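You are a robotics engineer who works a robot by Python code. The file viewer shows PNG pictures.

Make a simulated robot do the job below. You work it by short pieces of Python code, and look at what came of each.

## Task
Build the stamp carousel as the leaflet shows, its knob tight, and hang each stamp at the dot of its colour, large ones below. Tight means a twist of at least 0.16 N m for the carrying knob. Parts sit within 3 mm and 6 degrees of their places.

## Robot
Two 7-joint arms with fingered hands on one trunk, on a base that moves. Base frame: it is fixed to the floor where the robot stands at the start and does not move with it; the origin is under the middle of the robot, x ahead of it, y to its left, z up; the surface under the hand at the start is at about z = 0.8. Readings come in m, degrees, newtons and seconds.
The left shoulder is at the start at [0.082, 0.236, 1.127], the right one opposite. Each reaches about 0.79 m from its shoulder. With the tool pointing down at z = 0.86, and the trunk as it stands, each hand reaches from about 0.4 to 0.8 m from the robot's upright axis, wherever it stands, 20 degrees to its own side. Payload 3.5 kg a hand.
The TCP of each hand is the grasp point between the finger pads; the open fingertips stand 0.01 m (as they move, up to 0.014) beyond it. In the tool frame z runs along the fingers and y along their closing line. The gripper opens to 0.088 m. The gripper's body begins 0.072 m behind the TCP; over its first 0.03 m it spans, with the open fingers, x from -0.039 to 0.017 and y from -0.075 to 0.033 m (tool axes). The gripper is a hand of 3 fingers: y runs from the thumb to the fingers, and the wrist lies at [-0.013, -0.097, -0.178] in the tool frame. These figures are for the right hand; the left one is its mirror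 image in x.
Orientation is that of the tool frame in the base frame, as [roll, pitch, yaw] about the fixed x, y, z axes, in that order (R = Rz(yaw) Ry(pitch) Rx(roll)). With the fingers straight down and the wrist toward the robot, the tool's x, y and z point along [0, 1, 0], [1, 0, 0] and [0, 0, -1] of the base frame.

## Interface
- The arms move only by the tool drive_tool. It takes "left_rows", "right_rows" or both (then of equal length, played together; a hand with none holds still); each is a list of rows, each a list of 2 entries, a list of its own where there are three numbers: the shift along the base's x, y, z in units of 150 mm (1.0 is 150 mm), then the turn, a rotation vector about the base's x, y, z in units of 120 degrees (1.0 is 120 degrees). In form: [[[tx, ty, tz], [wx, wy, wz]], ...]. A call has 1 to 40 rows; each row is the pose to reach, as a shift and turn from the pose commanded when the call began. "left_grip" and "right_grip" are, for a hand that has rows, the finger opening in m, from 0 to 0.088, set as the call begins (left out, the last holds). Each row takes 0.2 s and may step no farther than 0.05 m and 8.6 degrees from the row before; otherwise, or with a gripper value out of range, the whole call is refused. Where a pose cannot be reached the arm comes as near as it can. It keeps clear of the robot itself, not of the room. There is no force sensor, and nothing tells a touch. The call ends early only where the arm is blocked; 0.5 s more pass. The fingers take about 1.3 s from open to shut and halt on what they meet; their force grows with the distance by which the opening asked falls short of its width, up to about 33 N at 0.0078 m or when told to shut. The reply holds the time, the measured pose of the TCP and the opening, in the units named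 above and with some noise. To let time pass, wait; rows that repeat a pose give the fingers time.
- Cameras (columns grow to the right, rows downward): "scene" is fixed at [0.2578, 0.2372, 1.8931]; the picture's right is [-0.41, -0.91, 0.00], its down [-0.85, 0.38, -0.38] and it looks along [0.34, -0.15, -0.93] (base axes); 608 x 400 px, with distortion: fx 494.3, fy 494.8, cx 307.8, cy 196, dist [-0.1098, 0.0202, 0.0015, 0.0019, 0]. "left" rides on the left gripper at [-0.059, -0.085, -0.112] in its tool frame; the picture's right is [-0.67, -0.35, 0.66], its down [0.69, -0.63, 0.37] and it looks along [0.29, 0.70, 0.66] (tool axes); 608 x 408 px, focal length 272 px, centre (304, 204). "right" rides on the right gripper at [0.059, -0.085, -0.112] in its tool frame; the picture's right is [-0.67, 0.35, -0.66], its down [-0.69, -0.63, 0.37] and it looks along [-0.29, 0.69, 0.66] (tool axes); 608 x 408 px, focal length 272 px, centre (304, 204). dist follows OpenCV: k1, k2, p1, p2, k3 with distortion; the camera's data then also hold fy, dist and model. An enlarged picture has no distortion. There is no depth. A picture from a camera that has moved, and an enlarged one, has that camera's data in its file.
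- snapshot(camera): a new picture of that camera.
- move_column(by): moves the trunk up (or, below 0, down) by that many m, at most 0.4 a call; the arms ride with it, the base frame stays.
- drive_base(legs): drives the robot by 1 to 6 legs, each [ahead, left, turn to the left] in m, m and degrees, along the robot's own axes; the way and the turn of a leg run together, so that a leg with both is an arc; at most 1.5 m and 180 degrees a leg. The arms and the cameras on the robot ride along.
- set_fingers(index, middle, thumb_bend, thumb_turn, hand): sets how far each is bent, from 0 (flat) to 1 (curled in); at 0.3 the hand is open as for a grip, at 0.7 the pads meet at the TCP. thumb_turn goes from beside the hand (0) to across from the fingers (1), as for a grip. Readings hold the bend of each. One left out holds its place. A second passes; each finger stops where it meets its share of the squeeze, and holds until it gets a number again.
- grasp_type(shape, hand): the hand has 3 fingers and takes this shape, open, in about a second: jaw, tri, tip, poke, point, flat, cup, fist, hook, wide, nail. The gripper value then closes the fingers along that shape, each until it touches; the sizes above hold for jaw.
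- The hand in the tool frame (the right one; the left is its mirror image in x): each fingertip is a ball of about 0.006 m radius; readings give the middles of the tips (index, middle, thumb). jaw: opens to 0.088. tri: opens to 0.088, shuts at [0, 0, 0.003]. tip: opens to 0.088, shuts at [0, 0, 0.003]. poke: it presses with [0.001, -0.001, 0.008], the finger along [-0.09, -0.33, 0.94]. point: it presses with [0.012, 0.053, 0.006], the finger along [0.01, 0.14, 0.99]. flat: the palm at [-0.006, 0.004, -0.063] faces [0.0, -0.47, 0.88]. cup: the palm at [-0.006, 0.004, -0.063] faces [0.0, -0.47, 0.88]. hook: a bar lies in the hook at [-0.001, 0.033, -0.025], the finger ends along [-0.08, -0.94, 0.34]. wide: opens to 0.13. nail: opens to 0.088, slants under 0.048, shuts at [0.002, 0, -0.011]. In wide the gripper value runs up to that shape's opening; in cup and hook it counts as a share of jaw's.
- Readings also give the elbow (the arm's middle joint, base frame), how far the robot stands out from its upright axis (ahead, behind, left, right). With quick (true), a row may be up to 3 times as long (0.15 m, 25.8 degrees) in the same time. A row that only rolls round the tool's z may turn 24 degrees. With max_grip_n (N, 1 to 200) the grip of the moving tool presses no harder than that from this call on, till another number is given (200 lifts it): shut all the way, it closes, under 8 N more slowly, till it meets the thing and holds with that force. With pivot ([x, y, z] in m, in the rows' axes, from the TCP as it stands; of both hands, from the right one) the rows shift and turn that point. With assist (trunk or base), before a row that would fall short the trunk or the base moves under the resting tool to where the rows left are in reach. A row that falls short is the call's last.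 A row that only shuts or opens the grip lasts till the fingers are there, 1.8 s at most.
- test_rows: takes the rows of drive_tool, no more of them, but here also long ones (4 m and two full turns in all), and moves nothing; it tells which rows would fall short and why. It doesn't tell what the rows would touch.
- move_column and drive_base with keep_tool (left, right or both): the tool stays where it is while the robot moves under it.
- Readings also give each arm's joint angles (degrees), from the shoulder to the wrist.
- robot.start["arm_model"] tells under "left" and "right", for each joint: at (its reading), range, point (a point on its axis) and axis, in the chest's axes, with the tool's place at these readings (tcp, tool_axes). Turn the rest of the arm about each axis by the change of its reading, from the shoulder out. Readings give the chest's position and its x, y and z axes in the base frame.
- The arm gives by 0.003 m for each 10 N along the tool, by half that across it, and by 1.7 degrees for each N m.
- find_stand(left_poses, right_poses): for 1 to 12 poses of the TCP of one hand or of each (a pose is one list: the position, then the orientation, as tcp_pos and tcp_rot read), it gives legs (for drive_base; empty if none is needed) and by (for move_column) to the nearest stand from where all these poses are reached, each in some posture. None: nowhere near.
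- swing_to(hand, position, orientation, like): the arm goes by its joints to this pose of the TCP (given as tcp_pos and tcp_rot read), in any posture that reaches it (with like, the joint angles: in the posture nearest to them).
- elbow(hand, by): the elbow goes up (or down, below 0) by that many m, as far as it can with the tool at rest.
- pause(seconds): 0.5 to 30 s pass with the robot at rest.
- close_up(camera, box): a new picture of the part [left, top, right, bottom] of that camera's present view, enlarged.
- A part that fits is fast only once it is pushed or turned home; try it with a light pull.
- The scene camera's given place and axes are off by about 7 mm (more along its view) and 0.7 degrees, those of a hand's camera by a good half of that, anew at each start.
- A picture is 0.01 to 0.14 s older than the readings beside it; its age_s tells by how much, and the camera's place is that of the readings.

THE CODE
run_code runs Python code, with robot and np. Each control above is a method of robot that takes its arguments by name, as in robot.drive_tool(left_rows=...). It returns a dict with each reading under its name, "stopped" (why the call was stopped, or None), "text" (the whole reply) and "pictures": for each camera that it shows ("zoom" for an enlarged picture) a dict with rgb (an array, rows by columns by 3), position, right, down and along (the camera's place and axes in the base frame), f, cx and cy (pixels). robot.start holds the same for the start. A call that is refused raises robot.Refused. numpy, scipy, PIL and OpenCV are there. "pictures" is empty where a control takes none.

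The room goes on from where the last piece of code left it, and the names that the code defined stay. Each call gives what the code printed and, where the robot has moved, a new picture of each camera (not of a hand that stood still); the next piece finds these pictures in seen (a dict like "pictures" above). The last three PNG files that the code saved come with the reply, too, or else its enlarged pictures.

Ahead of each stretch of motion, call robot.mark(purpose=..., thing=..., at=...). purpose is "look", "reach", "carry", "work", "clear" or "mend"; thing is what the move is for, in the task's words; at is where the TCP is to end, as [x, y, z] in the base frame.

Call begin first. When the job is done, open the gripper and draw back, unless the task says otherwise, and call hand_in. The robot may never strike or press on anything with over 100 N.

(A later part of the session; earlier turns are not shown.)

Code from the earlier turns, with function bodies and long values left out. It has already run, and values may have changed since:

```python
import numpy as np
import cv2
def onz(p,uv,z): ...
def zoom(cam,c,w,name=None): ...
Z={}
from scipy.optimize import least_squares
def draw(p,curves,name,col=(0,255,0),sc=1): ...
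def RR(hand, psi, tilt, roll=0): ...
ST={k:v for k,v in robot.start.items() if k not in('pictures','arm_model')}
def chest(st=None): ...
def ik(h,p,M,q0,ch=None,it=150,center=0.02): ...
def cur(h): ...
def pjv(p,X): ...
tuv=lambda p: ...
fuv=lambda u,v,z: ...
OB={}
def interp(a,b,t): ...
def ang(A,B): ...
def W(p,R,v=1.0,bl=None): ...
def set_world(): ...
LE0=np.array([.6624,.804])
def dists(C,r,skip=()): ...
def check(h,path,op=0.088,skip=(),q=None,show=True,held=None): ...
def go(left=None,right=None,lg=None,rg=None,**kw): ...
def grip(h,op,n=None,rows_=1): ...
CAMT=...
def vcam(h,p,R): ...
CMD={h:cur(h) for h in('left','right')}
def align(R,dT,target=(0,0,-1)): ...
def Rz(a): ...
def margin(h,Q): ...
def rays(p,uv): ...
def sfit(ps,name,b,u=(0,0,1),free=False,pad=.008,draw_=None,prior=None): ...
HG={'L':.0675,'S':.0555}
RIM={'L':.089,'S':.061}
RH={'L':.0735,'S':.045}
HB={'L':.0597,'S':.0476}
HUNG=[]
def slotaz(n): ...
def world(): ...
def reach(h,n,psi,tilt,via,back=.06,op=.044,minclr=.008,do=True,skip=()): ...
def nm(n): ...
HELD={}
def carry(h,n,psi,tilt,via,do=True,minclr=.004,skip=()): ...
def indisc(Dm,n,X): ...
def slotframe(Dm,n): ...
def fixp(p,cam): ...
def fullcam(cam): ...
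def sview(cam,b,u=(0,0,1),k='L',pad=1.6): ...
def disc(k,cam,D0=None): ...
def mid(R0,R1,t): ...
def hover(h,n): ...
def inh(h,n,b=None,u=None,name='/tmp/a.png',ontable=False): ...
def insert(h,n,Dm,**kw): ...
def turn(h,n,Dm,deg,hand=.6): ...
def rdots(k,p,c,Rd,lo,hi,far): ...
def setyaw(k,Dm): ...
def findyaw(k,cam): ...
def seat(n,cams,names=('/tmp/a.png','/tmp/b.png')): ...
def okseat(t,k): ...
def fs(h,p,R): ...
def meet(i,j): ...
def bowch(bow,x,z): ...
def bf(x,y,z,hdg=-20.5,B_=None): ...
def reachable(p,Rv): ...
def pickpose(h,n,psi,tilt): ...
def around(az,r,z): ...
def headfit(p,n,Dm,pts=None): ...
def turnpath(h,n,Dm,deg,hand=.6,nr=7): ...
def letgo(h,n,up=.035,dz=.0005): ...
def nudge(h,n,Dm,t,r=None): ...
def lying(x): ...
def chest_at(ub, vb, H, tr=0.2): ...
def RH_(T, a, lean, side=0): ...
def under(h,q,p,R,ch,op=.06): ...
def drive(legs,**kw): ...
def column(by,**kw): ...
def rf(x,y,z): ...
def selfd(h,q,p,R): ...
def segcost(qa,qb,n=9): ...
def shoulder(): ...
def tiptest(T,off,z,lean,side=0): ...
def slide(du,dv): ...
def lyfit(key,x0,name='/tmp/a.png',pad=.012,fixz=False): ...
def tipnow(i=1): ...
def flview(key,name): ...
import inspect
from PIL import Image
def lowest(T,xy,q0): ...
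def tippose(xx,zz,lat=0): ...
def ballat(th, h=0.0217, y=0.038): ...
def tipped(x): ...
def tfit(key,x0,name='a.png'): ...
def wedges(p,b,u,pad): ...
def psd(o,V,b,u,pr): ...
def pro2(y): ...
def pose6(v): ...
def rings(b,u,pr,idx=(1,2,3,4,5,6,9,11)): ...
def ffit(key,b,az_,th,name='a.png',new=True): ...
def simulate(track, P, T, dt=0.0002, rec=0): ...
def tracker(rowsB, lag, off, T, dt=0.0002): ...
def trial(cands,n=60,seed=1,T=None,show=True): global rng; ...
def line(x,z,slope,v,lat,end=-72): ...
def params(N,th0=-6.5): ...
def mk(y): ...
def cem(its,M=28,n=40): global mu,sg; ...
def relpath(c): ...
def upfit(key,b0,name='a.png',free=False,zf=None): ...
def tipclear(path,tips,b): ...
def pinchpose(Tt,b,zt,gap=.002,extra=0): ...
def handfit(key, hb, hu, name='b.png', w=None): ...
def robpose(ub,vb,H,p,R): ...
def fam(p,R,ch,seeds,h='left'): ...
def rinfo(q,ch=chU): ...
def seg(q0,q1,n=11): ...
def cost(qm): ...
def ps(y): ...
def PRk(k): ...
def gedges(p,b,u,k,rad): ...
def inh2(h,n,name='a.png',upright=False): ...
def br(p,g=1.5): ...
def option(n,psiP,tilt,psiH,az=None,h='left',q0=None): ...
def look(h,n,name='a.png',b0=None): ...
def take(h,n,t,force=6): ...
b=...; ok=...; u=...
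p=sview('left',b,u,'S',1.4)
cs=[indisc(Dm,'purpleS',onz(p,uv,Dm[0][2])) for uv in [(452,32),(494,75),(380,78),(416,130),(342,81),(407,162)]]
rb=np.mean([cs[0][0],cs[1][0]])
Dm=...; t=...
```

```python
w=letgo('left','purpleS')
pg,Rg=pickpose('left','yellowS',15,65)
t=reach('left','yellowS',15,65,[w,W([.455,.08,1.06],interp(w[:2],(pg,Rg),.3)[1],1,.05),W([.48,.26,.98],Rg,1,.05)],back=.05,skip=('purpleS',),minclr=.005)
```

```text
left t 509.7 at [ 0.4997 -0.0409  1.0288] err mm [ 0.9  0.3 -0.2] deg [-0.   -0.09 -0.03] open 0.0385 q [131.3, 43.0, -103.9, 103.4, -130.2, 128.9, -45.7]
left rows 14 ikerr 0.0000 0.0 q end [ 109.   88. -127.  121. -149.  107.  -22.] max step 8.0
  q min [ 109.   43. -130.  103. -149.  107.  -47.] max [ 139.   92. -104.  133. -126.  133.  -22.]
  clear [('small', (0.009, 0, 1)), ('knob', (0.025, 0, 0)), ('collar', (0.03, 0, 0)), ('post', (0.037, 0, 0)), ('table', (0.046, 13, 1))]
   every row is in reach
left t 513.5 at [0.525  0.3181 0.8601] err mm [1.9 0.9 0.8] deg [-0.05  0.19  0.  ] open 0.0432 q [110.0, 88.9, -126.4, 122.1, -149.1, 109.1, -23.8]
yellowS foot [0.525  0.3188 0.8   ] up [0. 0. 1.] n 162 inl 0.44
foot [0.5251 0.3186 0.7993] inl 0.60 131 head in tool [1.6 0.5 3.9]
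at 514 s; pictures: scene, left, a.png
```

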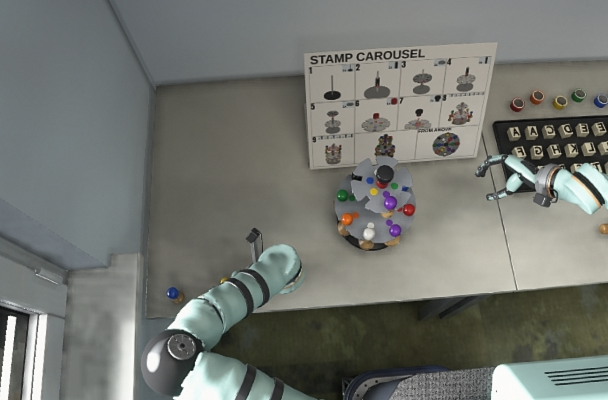

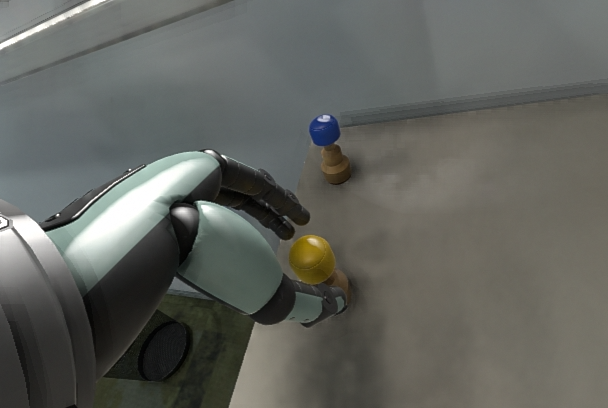

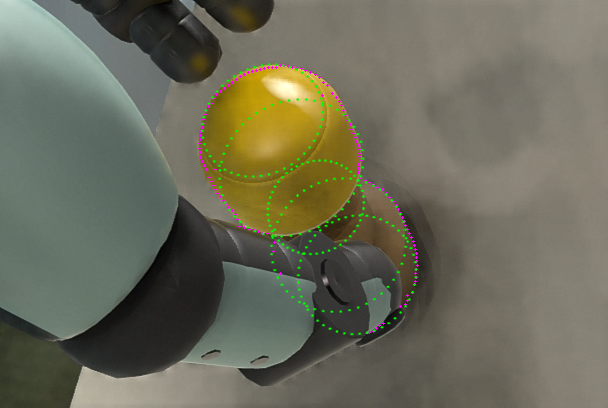

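```python
look('left','blueS',name='c.png')
ok=take('left','yellowS',t-[.0002,0,0])
if ok:
    p0,R0=CMD['left']
    ok=carry('left','yellowS',-55,65,lambda ph,Rh,e:[W(p0+[0,-.005,.04],R0,.7,.02),W([.52,.17,1.02],interp((p0,R0),(ph,Rh),.55)[1],1,.05),W(ph+e*.03,Rh,.9,.015)])
    if ok:
        Dm=disc('S','left'); b,u=inh2('left','yellowS')
        if Dm is not None: print(np.round(indisc(Dm,'yellowS',b+u*HB['S'])*1000,1))
```

```text
blueS foot [0.5524 0.4348 0.8   ] up [0. 0. 1.] n 226 inl 0.74
foot [0.5525 0.4348 0.7994] inl 0.54 159 head in tool [-49.8 105.6  27.6]
left t 515.0 at [0.525  0.3182 0.86  ] err mm [1.9 1.  0.7] deg [-0.1   0.39  0.  ] open 0.0181 q [110.0, 88.9, -126.4, 122.1, -149.1, 109.1, -23.8]
[[-0.005, 0.0161, 0.0031], [0.0085, 0.0156, 0.0038], [-0.0001, -0.0162, 0.0027]] [0.61, 0.61, 0.62, 1.0]
  head in tool mm [1.3 0.9 3.7] lean 1.6 foot [0.5259 0.3179 0.8006] inl 0.75 118
  grip ok
left rows 13 ikerr 0.0000 0.0 q end [ 132.   71. -107.  130. -141.  101.  -63.] max step 6.0
  q min [ 111.   71. -126.  123. -152.  101.  -63.] max [ 135.   91. -107.  136. -141.  120.  -25.]
  clear [('small', (0.009, 12, 28)), ('purpleS', (0.037, 12, 2)), ('purpleS_f', (0.039, 12, 26)), ('orangeL', (0.046, 12, 26)), ('knob', (0.049, 12, 28))]
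left rows 1 ikerr 0.0000 0.0 q end [ 130.   65. -105.  123. -140.  100.  -62.] max step 0
  q min [ 130.   65. -105.  123. -140.  100.  -62.] max [ 130.   65. -105.  123. -140.  100.  -62.]
  clear [('purpleS', (-0.0, 0, 2)), ('knob', (0.024, 0, 2)), ('collar', (0.029, 0, 2)), ('purpleS_f', (0.035, 0, 2)), ('post', (0.036, 0, 2))]
   every row is in reach
left t 518.7 at [0.5143 0.0248 1.0276] err mm [-0.5 -0.4 -3. ] deg [-0.06  0.14 -0.28] open 0.0186 q [133.2, 71.4, -108.3, 130.3, -140.4, 99.3, -61.4]
['green', 'red', 'blue', 'yellow'] res 0.04 centre [ 0.5437 -0.0457  1.0131] yaw 171.7 normal [ 0.0029 -0.0007  1.    ] tilt 0.17
  head in tool mm [1.7 1.5 4.2] lean 2.4 foot [0.5178 0.0245 0.9677] inl 0.78 116
[76.3 -0.5  2. ]
at 519 s; pictures: scene, left, c.png, b.png, a.png
```

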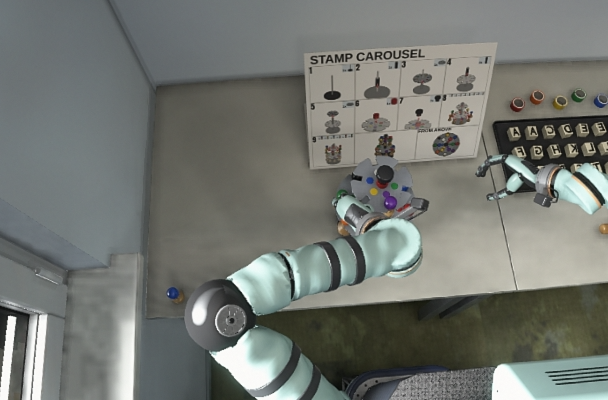

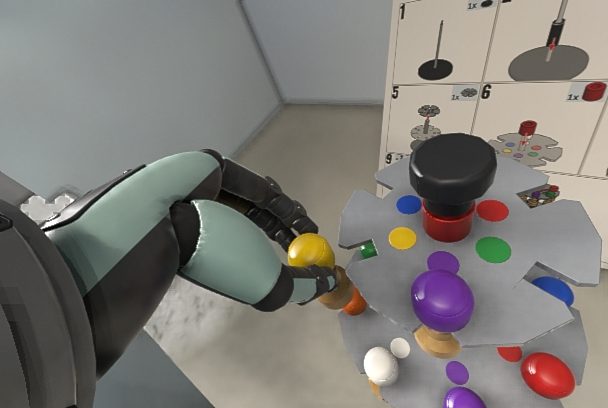

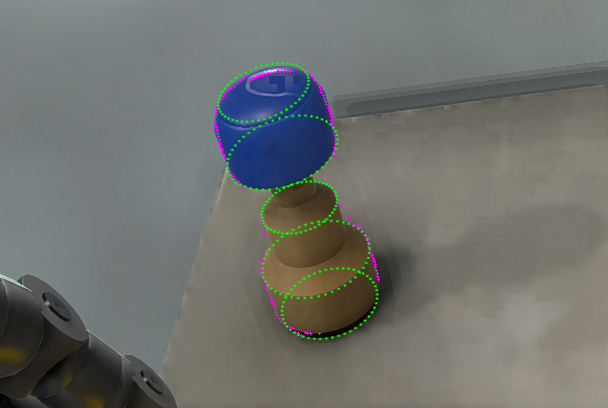

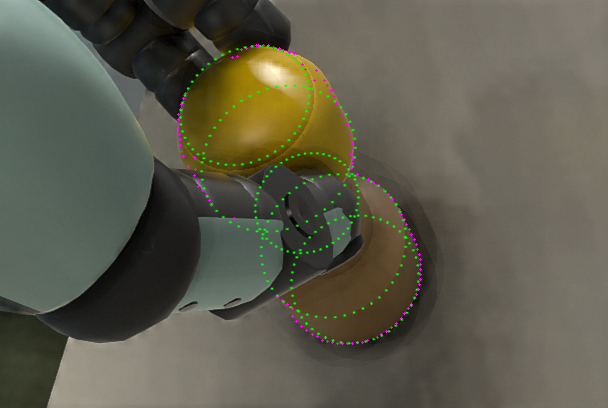

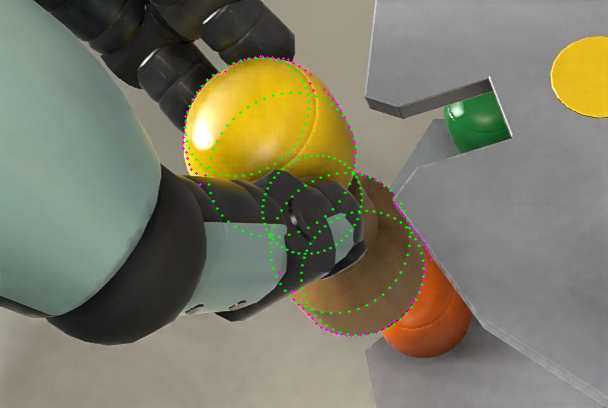

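```python
def inspath(h,n,Dm,zend=.0018,rend=None,yaw=0):
    k=n[-1]; x,R=cur(h); p0,R0=CMD[h]; F=slotframe(Dm,n); bT,uT=HELD[h]; pT=bT+uT*HB[k]
    dR=align(R,uT,Dm[1][:,2])@R.T; R1=dR@R0; off=(p0+R0@pT)-(x+R@pT)
    def P(r_,z_,f,*a): Rf=Rz(yaw*f)@R1; return W(Dm[0]+F@[r_,0,z_]+off-Rf@pT,Rf,*a)
    re=RH[k] if rend is None else rend
    return [P(RIM[k]+.008,.0043,.8,.9 if yaw else .35,.004),P(re+.004,.004,1,.35,.002),P(re,zend,1,.15)]
Dm,t=insert('left','yellowS',Dm,zend=.002,yaw=-25); print(okseat(t,'S')); Image.open('/tmp/a.png').save('a.png')
```

```text
left rows 7 ikerr 0.0000 0.0 q end [ 127.   76. -103.  125. -134.   78.  -81.] max step 6.0
  q min [ 127.   72. -108.  125. -140.   78.  -81.] max [ 133.   79. -103.  130. -134.   98.  -63.]
  clear [('purpleS', (0.012, 6, 2)), ('knob', (0.02, 6, 0)), ('collar', (0.025, 6, 0)), ('post', (0.032, 6, 0)), ('purpleS_f', (0.04, 6, 2))]
left t 520.6 at [ 0.5272 -0.0044  1.0298] err mm [ 1.1 -0.7 -0.8] deg [-0.22  0.34  0.01] open 0.0186 q [128.2, 76.5, -104.4, 126.1, -133.6, 77.5, -80.5]
['green', 'blue', 'yellow'] res 0.11 centre [ 0.5453 -0.0467  1.0139] yaw 171.7 normal [0.0027 0.0007 1.    ] tilt 0.16
  head underside in slot frame mm [45.7 -0.2  3.4]
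True
at 521 s; pictures: scene, left, a.png, a.png
```

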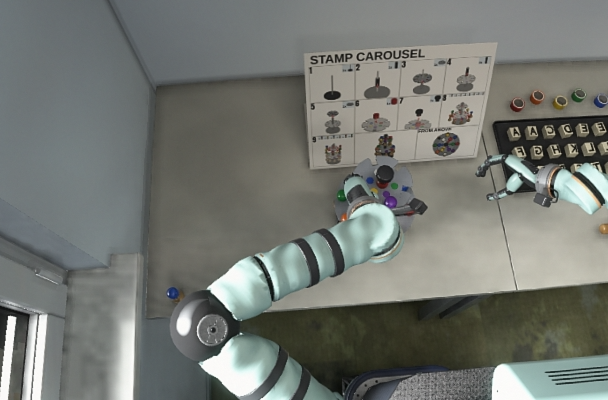

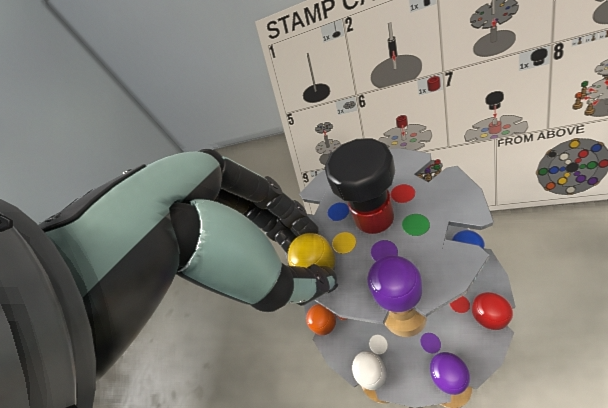

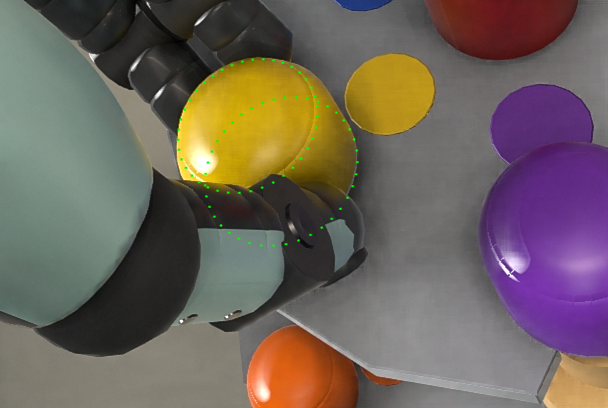

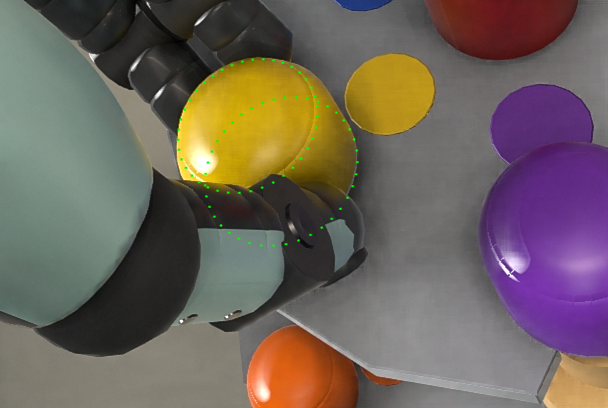

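```python
print(CAMT)
xr,Rr_=cur('right'); qr=np.array(ST['right_joint angles']); print(tuv(xr),np.round(Rr_,2),qr)
tg=np.array([fuv(.91,v,.83) for v in (.17,.05,-.1)])
def vis(cp,T):
    a,b=tuv(cp),tuv(T); f=(-.145-a[1])/(b[1]-a[1]); c=a+f*(b-a); return (c[0]-LE0[0])*.864-(c[2]-LE0[1])*.503
res=[]
for psi_ in (30,45,60,75):
  for tl_ in (35,45,55):
    for uv in ((.66,-.27),(.70,-.29),(.68,-.33)):
        R=RR('right',psi_,tl_); P=fuv(*uv,.91); c=vcam('right',P,R); U=pjv(c,tg); q,e,ea,_=ik('right',P,R,qr,it=60,center=.004); _,_,b=check('right',[(P,R)],.04,q=q,show=False)
        if e<.001: res.append((ang(R,Rr_),psi_,tl_,uv,np.round(U).astype(int).tolist(),np.round([vis(c['position'],T) for T in tg],3),round(margin('right',q[None]).min()),b[0]))
for r_ in sorted(res,key=lambda a:a[0])[:22]: print(round(r_[0]),*r_[1:])
z=fixp(zoom('scene',(130,300),200),'scene'); draw(z,[np.array([fuv(u,.61,1.0) for u in np.linspace(.2,.47,20)]),np.array([fuv(.47,v,1.0) for v in np.linspace(.61,.7,10)])],'z.png')
```

```text
{'left': (array([-0.0588, -0.0848, -0.1122]), array([[-0.6696, -0.3486,  0.6558],
       [ 0.6859, -0.629 ,  0.366 ],
       [ 0.2849,  0.6949,  0.6603]])), 'right': (array([ 0.0588, -0.0848, -0.1121]), array([[-0.6694,  0.3485, -0.656 ],
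       [-0.6861, -0.6286,  0.3662],
       [-0.2848,  0.6952,  0.66  ]]))}
[ 0.5188 -0.0757  0.9892] [[ 0.14  0.99  0.1 ]
 [ 0.81 -0.17  0.56]
 [ 0.57  0.   -0.82]] [  99.9   71.8  -84.3  111.5 -107.3   37.9 -118.1]
20 60 55 (0.66, -0.27) [[28, 72], [108, 91], [208, 115]] [-0.08  -0.038  0.097] 21 ('tray', (0.06, 0, 1))
20 60 55 (0.7, -0.29) [[-13, 79], [72, 99], [181, 125]] [-0.045 -0.005  0.116] 2 ('tray', (0.06, 0, 1))
23 60 45 (0.66, -0.27) [[66, 127], [131, 132], [220, 140]] [-0.068 -0.024  0.109] 10 ('tray', (0.06, 0, 1))
28 60 35 (0.66, -0.27) [[101, 170], [155, 167], [234, 162]] [-0.056 -0.011  0.117] 2 ('tray', (0.059, 0, 1))
35 45 55 (0.66, -0.27) [[-111, 98], [12, 110], [147, 123]] [-0.094 -0.055  0.082] 45 ('tray', (0.06, 0, 1))
35 45 55 (0.7, -0.29) [[-174, 114], [-34, 126], [117, 138]] [-0.056 -0.018  0.106] 50 ('tray', (0.06, 0, 1))
35 45 55 (0.68, -0.33) [[-201, 100], [-62, 113], [88, 126]] [-0.045 -0.003  0.12 ] 44 ('tray', (0.06, 0, 1))
37 45 45 (0.66, -0.27) [[-40, 165], [53, 161], [165, 155]] [-0.085 -0.042  0.095] 48 ('tray', (0.06, 0, 1))
37 45 45 (0.7, -0.29) [[-86, 184], [17, 179], [140, 172]] [-0.048 -0.008  0.114] 46 ('tray', (0.06, 0, 1))
37 45 45 (0.68, -0.33) [[-104, 177], [-5, 171], [115, 165]] [-0.039  0.005  0.126] 35 ('tray', (0.06, 0, 1))
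40 45 35 (0.66, -0.27) [[16, 215], [90, 201], [185, 183]] [-0.075 -0.031  0.104] 52 ('tray', (0.059, 0, 1))
40 45 35 (0.7, -0.29) [[-18, 236], [61, 221], [164, 201]] [-0.041  0.001  0.121] 33 ('tray', (0.059, 0, 1))
40 45 35 (0.68, -0.33) [[-32, 231], [44, 217], [142, 198]] [-0.033  0.013  0.131] 21 ('tray', (0.059, 0, 1))
50 30 55 (0.66, -0.27) [[-340, 161], [-119, 150], [75, 141]] [-0.104 -0.069  0.066] 21 ('tray', (0.06, 0, 1))
50 30 55 (0.7, -0.29) [[-460, 199], [-186, 180], [43, 165]] [-0.063 -0.028  0.094] 32 ('tray', (0.06, 0, 1))
50 30 55 (0.68, -0.33) [[-530, 186], [-242, 170], [-2, 156]] [-0.052 -0.011  0.113] 35 ('tray', (0.06, 0, 1))
51 30 45 (0.66, -0.27) [[-199, 236], [-48, 208], [104, 180]] [-0.099 -0.06   0.078] 12 ('tray', (0.06, 0, 1))
51 30 45 (0.7, -0.29) [[-274, 275], [-97, 239], [78, 204]] [-0.06  -0.022  0.102] 25 ('tray', (0.06, 0, 1))
51 30 45 (0.68, -0.33) [[-314, 270], [-135, 235], [42, 201]] [-0.049 -0.006  0.118] 29 ('tray', (0.06, 0, 1))
54 30 35 (0.66, -0.27) [[-101, 289], [10, 252], [133, 212]] [-0.093 -0.052  0.088] 3 ('tray', (0.059, 0, 1))
54 30 35 (0.7, -0.29) [[-155, 326], [-28, 283], [110, 236]] [-0.056 -0.016  0.109] 16 ('tray', (0.059, 0, 1))
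54 30 35 (0.68, -0.33) [[-180, 324], [-56, 283], [81, 237]] [-0.046 -0.001  0.122] 21 ('tray', (0.059, 0, 1))
at 521 s; pictures: z.png
```

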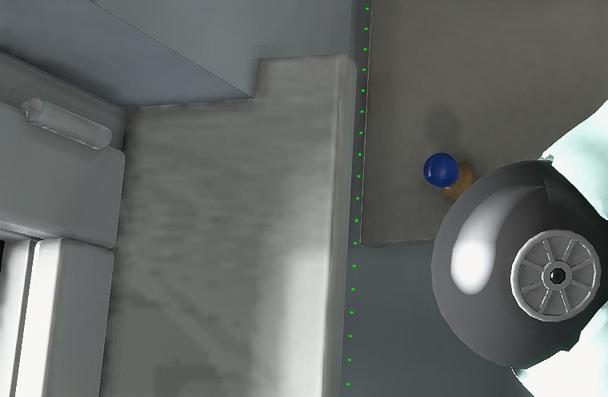

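```python
src=inspect.getsource(dists).replace("np.maximum(z-1.02,0))-r","np.maximum(np.maximum(z-1.02,.94-z),0))-r"); exec(src)
qn=np.array(ST['left_joint angles'])
for p_ in (25,35,45,55): option('blueS',p_,65,-130)
for hp in (-120,-130,-140): 
    HUNG.append('yellowS'); world(); option('blueS',45,65,hp); HUNG.remove('yellowS'); OB.pop('yellowS'); set_world()
```

```text
blueS 25 65 [  96.   99. -115.  107. -148.  103.  -35.] e 0.000 m 16 ('sill', (0.01, 0, 9)) | hang -130 [ 104.   79.  -85.   99.  -80.   50. -167.] e 0.000 m 5 ('knob', (0.024, 0, 0))
blueS 35 65 [  97.   96. -115.  101. -143.  107.  -32.] e 0.000 m 21 ('sill', (0.015, 0, 9)) | hang -130 [ 104.   79.  -85.   99.  -80.   50. -167.] e 0.000 m 5 ('knob', (0.024, 0, 0))
blueS 45 65 [  97.   92. -115.   95. -137.  111.  -29.] e 0.000 m 27 ('sill', (0.019, 0, 9)) | hang -130 [ 104.   79.  -85.   99.  -80.   50. -167.] e 0.000 m 5 ('knob', (0.024, 0, 0))
blueS 55 65 [  96.   89. -115.   89. -132.  115.  -27.] e 0.000 m 32 ('sill', (0.01, 0, 16)) | hang -130 [ 104.   79.  -85.   99.  -80.   50. -167.] e 0.000 m 5 ('knob', (0.024, 0, 0))
blueS 45 65 [  97.   92. -115.   95. -137.  111.  -29.] e 0.000 m 27 ('sill', (0.019, 0, 9)) | hang -120 [ 110.   80.  -93.  104.  -90.   45. -145.] e 0.000 m 27 ('yellowS', (0.003, 0, 2))
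blueS 45 65 [  97.   92. -115.   95. -137.  111.  -29.] e 0.000 m 27 ('sill', (0.019, 0, 9)) | hang -130 [ 104.   79.  -85.   99.  -80.   50. -167.] e 0.000 m 5 ('yellowS', (0.007, 0, 2))
blueS 45 65 [  97.   92. -115.   95. -137.  111.  -29.] e 0.000 m 27 ('sill', (0.019, 0, 9)) | hang -140 [  92.   78.  -70.   99.  -85.   56. -171.] e 0.007 m 1 ('yellowS', (0.011, 0, 2))
at 521 s; pictures: none, as the robot has not moved
```

```python
Dm,t=turn('left','yellowS',Dm,60,hand=.95); print(okseat(t,'S')); Image.open('/tmp/a.png').save('a.png'); DL=disc('L','left')
```

```text
left rows 11 ikerr 0.0000 0.0 q end [ 135.   44. -108.  106. -126.  120.  -48.] max step 7.0
  q min [ 128.   44. -108.  106. -137.   80.  -79.] max [ 135.   75. -105.  126. -126.  120.  -48.]
  clear [('knob', (0.019, 10, 0)), ('collar', (0.023, 6, 0)), ('post', (0.03, 6, 0)), ('sl1', (0.041, 7, 0)), ('orangeL', (0.097, 4, 1))]
   every row is in reach
left t 523.1 at [ 0.5001 -0.0409  1.0301] err mm [ 0.7 -0.8  0.4] deg [ 0.06 -0.09 -0.1 ] open 0.0186 q [134.7, 44.8, -106.7, 106.7, -127.4, 121.6, -48.1]
['green', 'red', 'blue'] res 0.07 centre [ 0.5446 -0.0458  1.0138] yaw -129.0 normal [ 0.0017 -0.0003  1.    ] tilt 0.10
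  head underside in slot frame mm [44.3  0.6  3.8]
True
too few dots ['purple', 'blue']
at 523 s; pictures: scene, left, a.png, a.png
```

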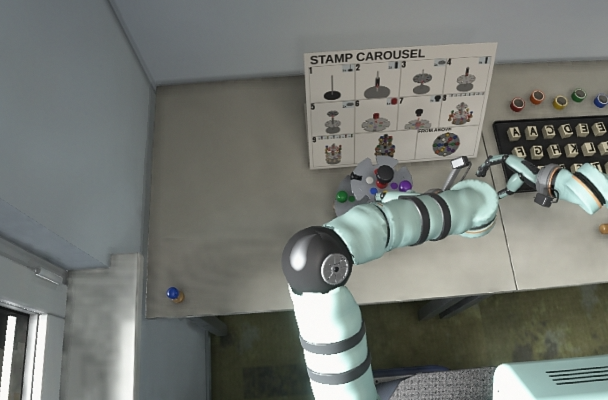

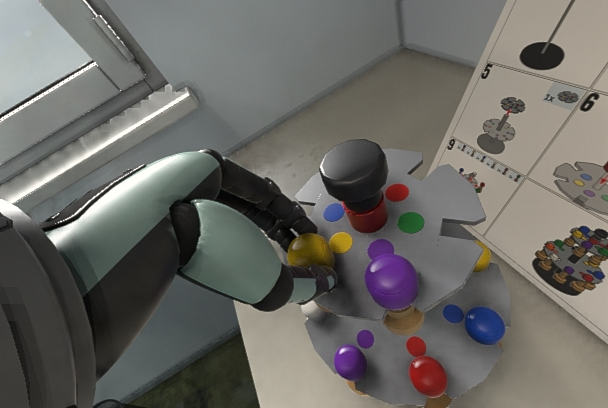

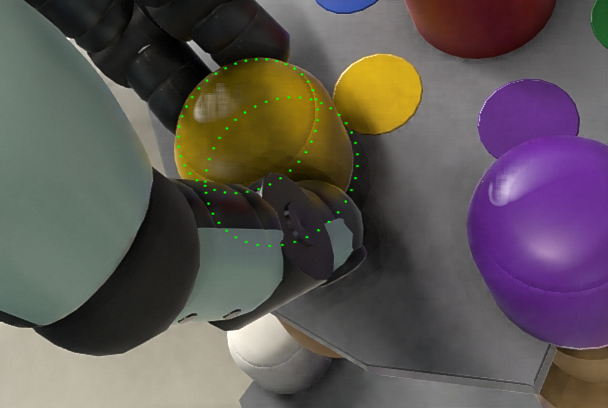

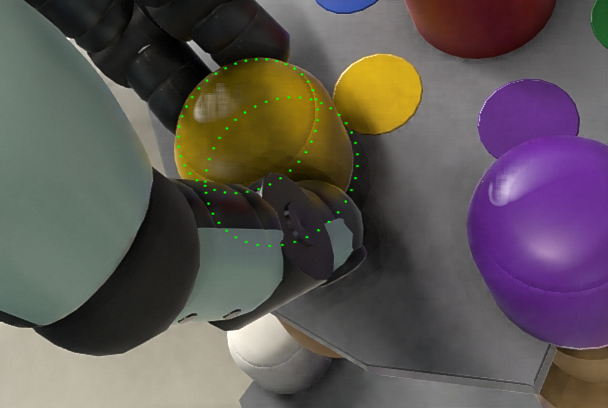

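```python
def letgo(h,n,up=.035,dz=-.0008):
    p0,R0=CMD[h]; robot.mark(purpose='clear',thing=nm(n),at=list(map(float,p0-R0[:,2]*up)))
    go(**{h:[(p0+[0,0,dz],R0),(p0+[0,0,dz],R0)],h[0]+'g':.038})
    if n not in HUNG: HUNG.append(n)
    world(); return W(p0-R0[:,2]*up,R0,.6,.02)
w=letgo('left','yellowS',dz=-.0015)
pg,Rg=pickpose('left','blueS',42,65)
t=reach('left','blueS',42,65,[w,W([.46,.08,1.06],interp(w[:2],(pg,Rg),.3)[1],1,.05),W([.50,.30,.96],Rg,1,.05)],back=.05,op=.042,skip=('yellowS',),minclr=.005)
```

```text
left t 523.9 at [ 0.5008 -0.0406  1.0281] err mm [ 1.4 -0.5 -0.1] deg [ 0.06 -0.09 -0.2 ] open 0.0222 q [134.5, 44.8, -106.7, 106.9, -127.5, 121.5, -47.9]
left rows 16 ikerr 0.0000 0.0 q end [ 106.   92. -128.   97. -134.  105.  -27.] max step 6.0
  q min [ 106.   45. -133.   97. -139.  105.  -50.] max [ 142.   95. -107.  125. -123.  133.  -26.]
  clear [('small', (0.009, 0, 1)), ('sill', (0.015, 13, 6)), ('purpleS', (0.016, 0, 2)), ('knob', (0.021, 0, 0)), ('collar', (0.026, 0, 0))]
   every row is in reach
left t 528.2 at [0.5524 0.4322 0.8592] err mm [ 0.4 -1.6 -0.1] deg [ 0.14  0.12 -0.22] open 0.0407 q [103.6, 92.4, -123.9, 98.0, -136.5, 107.7, -28.0]
blueS foot [0.5522 0.4325 0.8   ] up [0. 0. 1.] n 141 inl 0.53
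foot [0.5524 0.4324 0.7994] inl 0.60 108 head in tool [1.3 0.1 3. ]
at 528 s; pictures: scene, left, a.png
```

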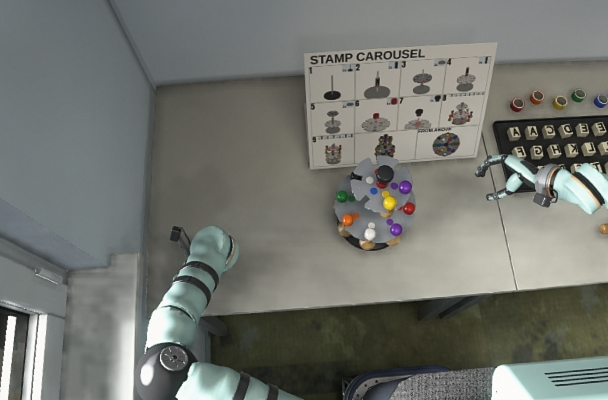

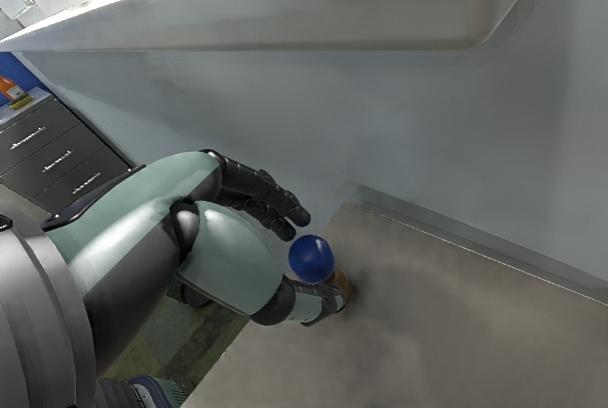

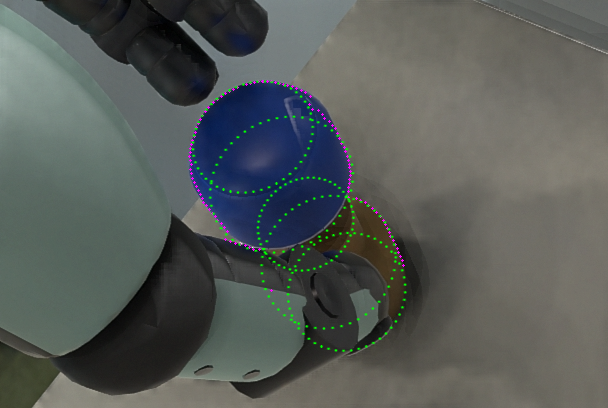

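```python
def letgo(h,n,up=.035,dz=.0003):
    p0,R0=CMD[h]; robot.mark(purpose='clear',thing=nm(n),at=list(map(float,p0-R0[:,2]*up)))
    go(**{h:[(p0,R0),(p0+[0,0,dz],R0)],h[0]+'g':.038})
    if n not in HUNG: HUNG.append(n)
    world(); return W(p0-R0[:,2]*up,R0,.6,.02)
Ds=disc('S','scene'); setyaw('S',Ds); print(slotaz('blueS'))
ok=take('left','blueS',t)
if ok:
    p0,R0=CMD['left']; ps_=slotaz('blueS')-180-10
    ok=carry('left','blueS',ps_,65,lambda ph,Rh,e:[W(p0+fuv(.003,-.012,.022),R0,.6,.015),W(p0+fuv(.04,-.11,.06),R0,1,.04),W([.54,.16,1.02],interp((p0,R0),(ph,Rh),.6)[1],1,.05),W(ph+e*.03,Rh,.9,.015)])
    if ok:
        Dm=disc('S','left'); b,u=inh2('left','blueS')
        if Dm is not None: print(np.round(indisc(Dm,'blueS',b+u*HB['S'])*1000,1))
```

```text
too few dots ['purple', 'blue']
110.99960019069326
left t 529.7 at [0.5525 0.4323 0.8592] err mm [ 0.5 -1.5 -0.1] deg [ 0.13  0.12 -0.12] open 0.0196 q [103.6, 92.4, -123.9, 97.9, -136.4, 107.7, -28.0]
[[-0.0046, 0.0149, 0.004], [0.0088, 0.0162, 0.0028], [0.0003, -0.0174, 0.003]] [0.61, 0.61, 0.61, 1.0]
  head in tool mm [2.2 0.4 3.8] lean 0.3 foot [0.5522 0.4325 0.7994] inl 0.78 90
  grip ok
left rows 22 ikerr 0.0000 0.0 q end [ 126.   84. -103.  132. -136.   77.  -79.] max step 6.0
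  q min [ 104.   83. -123.   98. -148.   76.  -80.] max [ 133.   92. -103.  137. -136.  126.  -29.]
  clear [('small', (0.009, 21, 28)), ('sill', (0.019, 0, 9)), ('yellowS_f', (0.039, 21, 26)), ('yellowS', (0.04, 21, 26)), ('orangeL', (0.046, 21, 26))]
left rows 1 ikerr 0.0000 0.0 q end [ 125.   77. -102.  126. -136.   77.  -78.] max step 0
  q min [ 125.   77. -102.  126. -136.   77.  -78.] max [ 125.   77. -102.  126. -136.   77.  -78.]
  clear [('yellowS', (0.009, 0, 2)), ('knob', (0.02, 0, 0)), ('collar', (0.024, 0, 0)), ('post', (0.031, 0, 0)), ('yellowS_f', (0.039, 0, 2))]
   every row is in reach
left t 535.4 at [0.5196 0.0237 1.0312] err mm [ 2.9 -1.9  0.2] deg [-0.02  0.02 -0.07] open 0.0198 q [132.5, 83.1, -110.8, 131.3, -134.7, 73.0, -77.1]
['purple', 'green', 'blue'] res 6.1 centre [ 0.5454 -0.0477  1.0137] yaw -129.2 normal [-0.0019  0.0025  1.    ] tilt 0.18
  head in tool mm [3.1 0.8 4.1] lean 6.0 foot [0.521  0.0192 0.971 ] inl 0.77 115
[76.1 -2.   4.8]
at 535 s; pictures: scene, left, b.png, a.png
```

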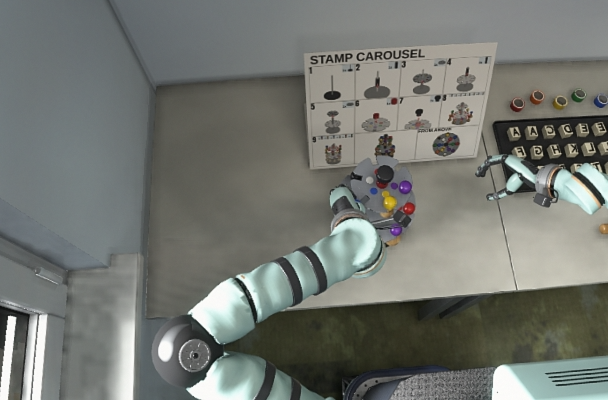

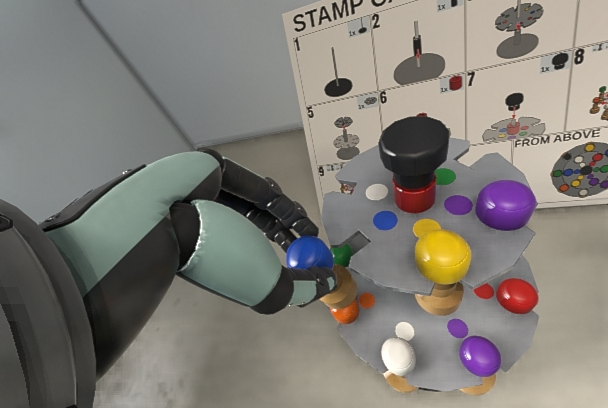

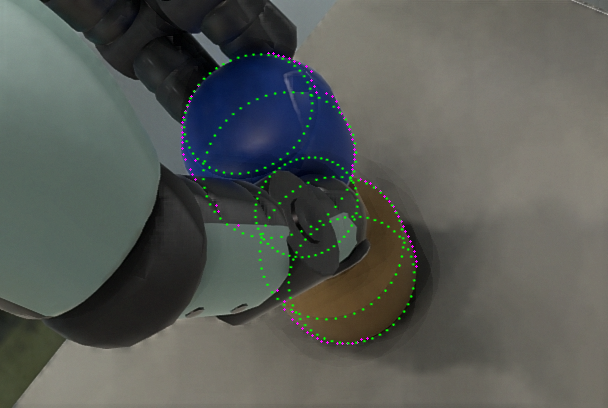

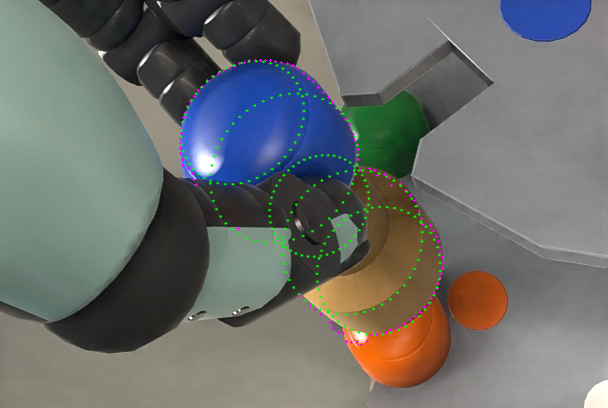

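```python
p=Z['bl1']=sview('left',b,u,'S',1.4); q=dict(p); F=slotframe(Dm,'blueS')
pts=np.array([Dm[0]+F@[a,c,0] for a,c in [(.0405,-.0055),(.0405,.0055),(.055,-.0056),(.055,.0056),(.06,-.0095),(.06,.0095)]])
draw(q,[a[None] for a in pts],'a.png',sc=2); print(np.round(pjv(p,pts)))
```

```text
[[449.  36.]
 [494.  79.]
 [378.  89.]
 [421. 135.]
 [339.  91.]
 [411. 173.]]
at 535 s; pictures: a.png
```

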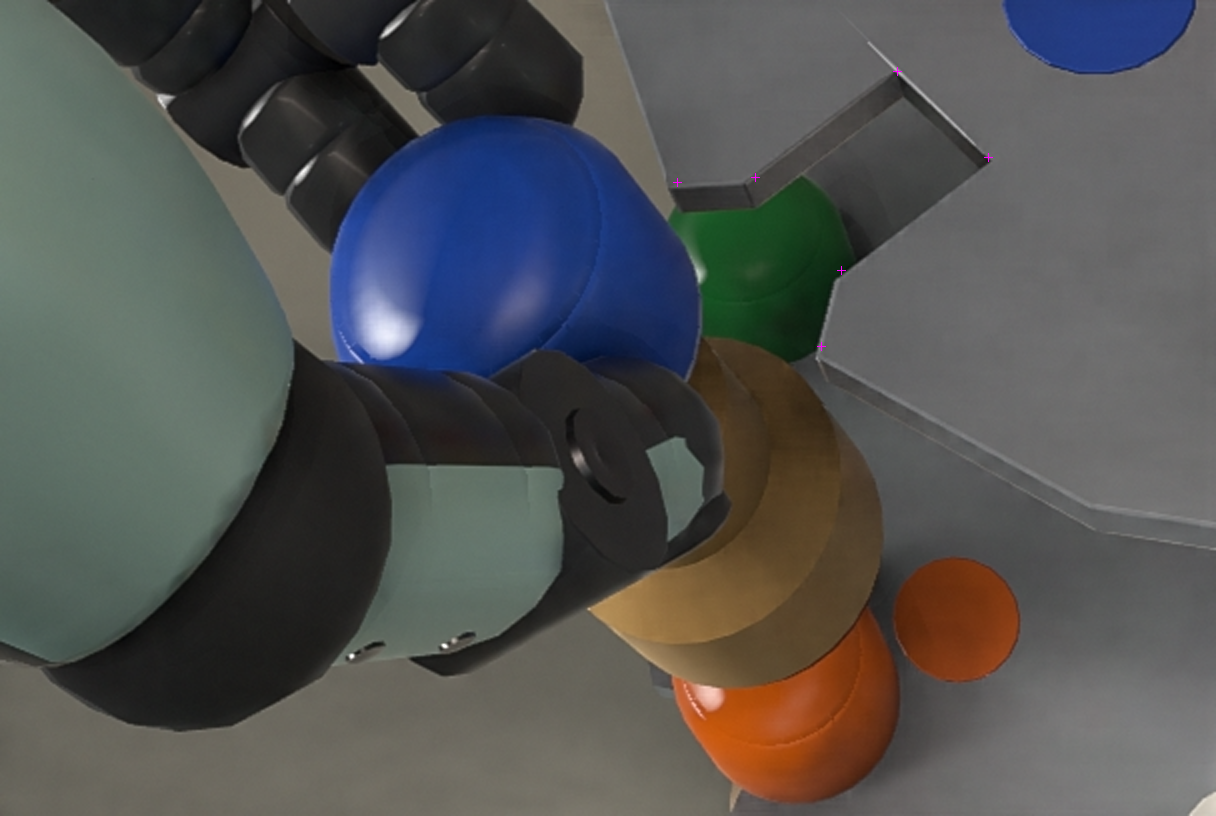

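```python
Dm,t=insert('left','blueS',Dm,zend=.0015); Image.open('/tmp/a.png').save('b.png'); b,u=inh2('left','blueS')
if Dm is not None: t=indisc(Dm,'blueS',b+u*HB['S']); print(np.round(t*1000,1),okseat(t,'S'))
```

```text
left rows 5 ikerr 0.0000 0.0 q end [ 131.   73. -108.  124. -133.   79.  -81.] max step 3.0
  q min [ 131.   73. -110.  124. -134.   74.  -82.] max [ 132.   82. -108.  131. -132.   79.  -78.]
  clear [('yellowS', (0.009, 4, 2)), ('knob', (0.019, 4, 0)), ('collar', (0.023, 4, 0)), ('post', (0.03, 4, 0)), ('yellowS_f', (0.036, 4, 2))]
left t 536.9 at [ 0.5276 -0.0083  1.0267] err mm [ 1.6 -2.8 -1. ] deg [-0.22  0.01 -0.27] open 0.0206 q [132.8, 72.7, -110.2, 124.4, -131.9, 77.2, -79.5]
['purple', 'green', 'blue'] res 0.12 centre [ 0.5448 -0.0478  1.0131] yaw -129.3 normal [-0.0002 -0.003   1.    ] tilt 0.17
  head underside in slot frame mm [44.4  1.   0.7]
  head in tool mm [3.4 0.6 3.6] lean 6.4 foot [ 0.5259 -0.0121  0.967 ] inl 0.66 80
[44.2  1.6  1.2] True
at 537 s; pictures: scene, left, a.png, b.png, a.png
```

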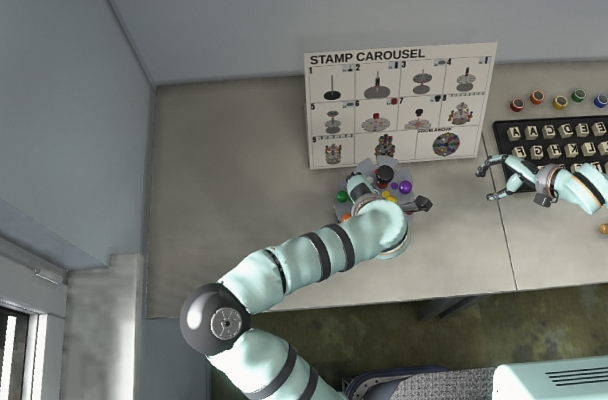

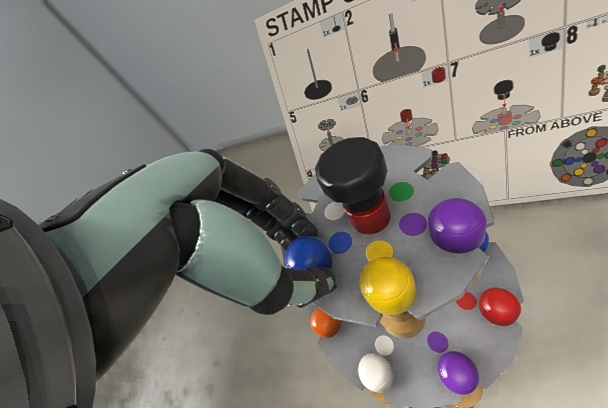

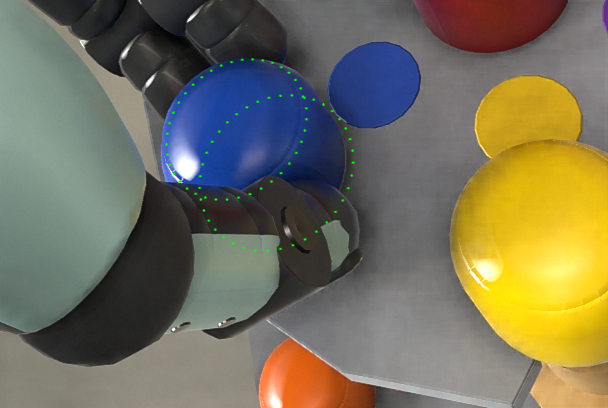

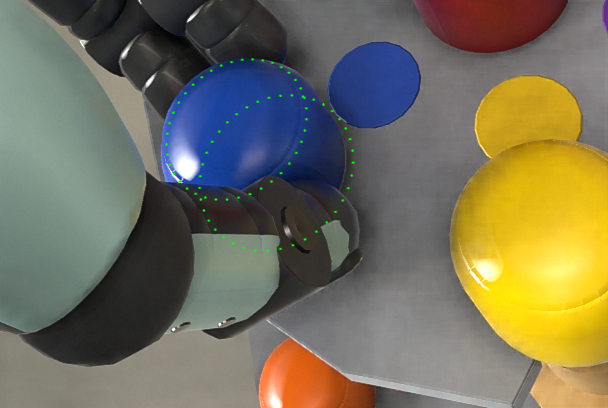

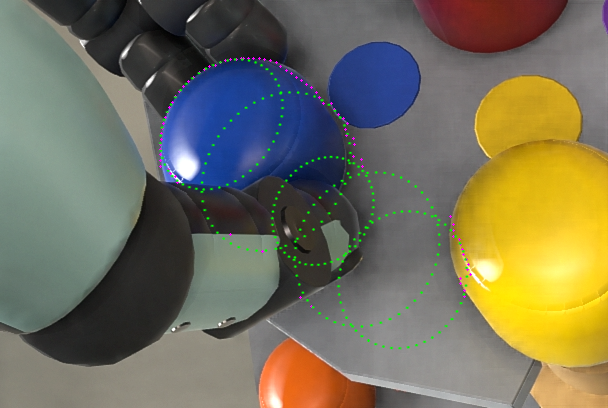

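```python
p=Z['l3_behind']; print(p['position'],tuv(p['position']))
pf=fixp(p,'left') if False else p
b_,_=sfit([pf],'greenS',OB['greenS'],draw_=['b.png']); print(tuv(b_))
for uv in [(5,13),(300,50),(600,88),(5,297),(300,340),(600,382),(14,390)]: print(uv,np.round(tuv(onz(pf,uv,.8)),4),np.round(tuv(onz(pf,uv,.804)),4))
z=fixp(zoom('scene',(480,350),256),'scene'); c=chest()
def chp(x,y,z_): return c[0]+c[1]@[x,y,z_]
draw(z,[np.array([chp(x_,y,zz) for y in np.linspace(-.16,.16,17)]) for x_,zz in ((.05,.08),(.1,.08))]+[np.array([rf(.225,y,.25) for y in np.linspace(-.2,.2,21)])],'z.png',sc=2)
print(ST['stands out'],ST['trunk travel left (down, up)'],tuv(c[0]))
Image.fromarray(Z['s_sh']['rgb']).save('a.png')
```

```text
[0.8423 0.0724 1.0133] [0.7667 0.3561 1.0133]
greenS foot [ 0.9165 -0.1452  0.8   ] up [0. 0. 1.] n 236 inl 0.78
[0.9109 0.177  0.8   ]
(5, 13) [0.9489 0.2659 0.8   ] [0.9455 0.2676 0.804 ]
(300, 50) [0.9494 0.1735 0.8   ] [0.946  0.1769 0.804 ]
(600, 88) [0.9498 0.084  0.8   ] [0.9463 0.0891 0.804 ]
(5, 297) [0.8586 0.2799 0.8   ] [0.8569 0.2813 0.804 ]
(300, 340) [0.8592 0.2102 0.8   ] [0.8575 0.2129 0.804 ]
(600, 382) [0.8602 0.1422 0.8   ] [0.8585 0.1462 0.804 ]
(14, 390) [0.8383 0.281  0.8   ] [0.837  0.2824 0.804 ]
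[0.608, 0.264, 0.491, 0.512] [-0.18, 0.274] [0.0034 0.0096 1.101 ]
at 537 s; pictures: b.png, z.png, a.png
```

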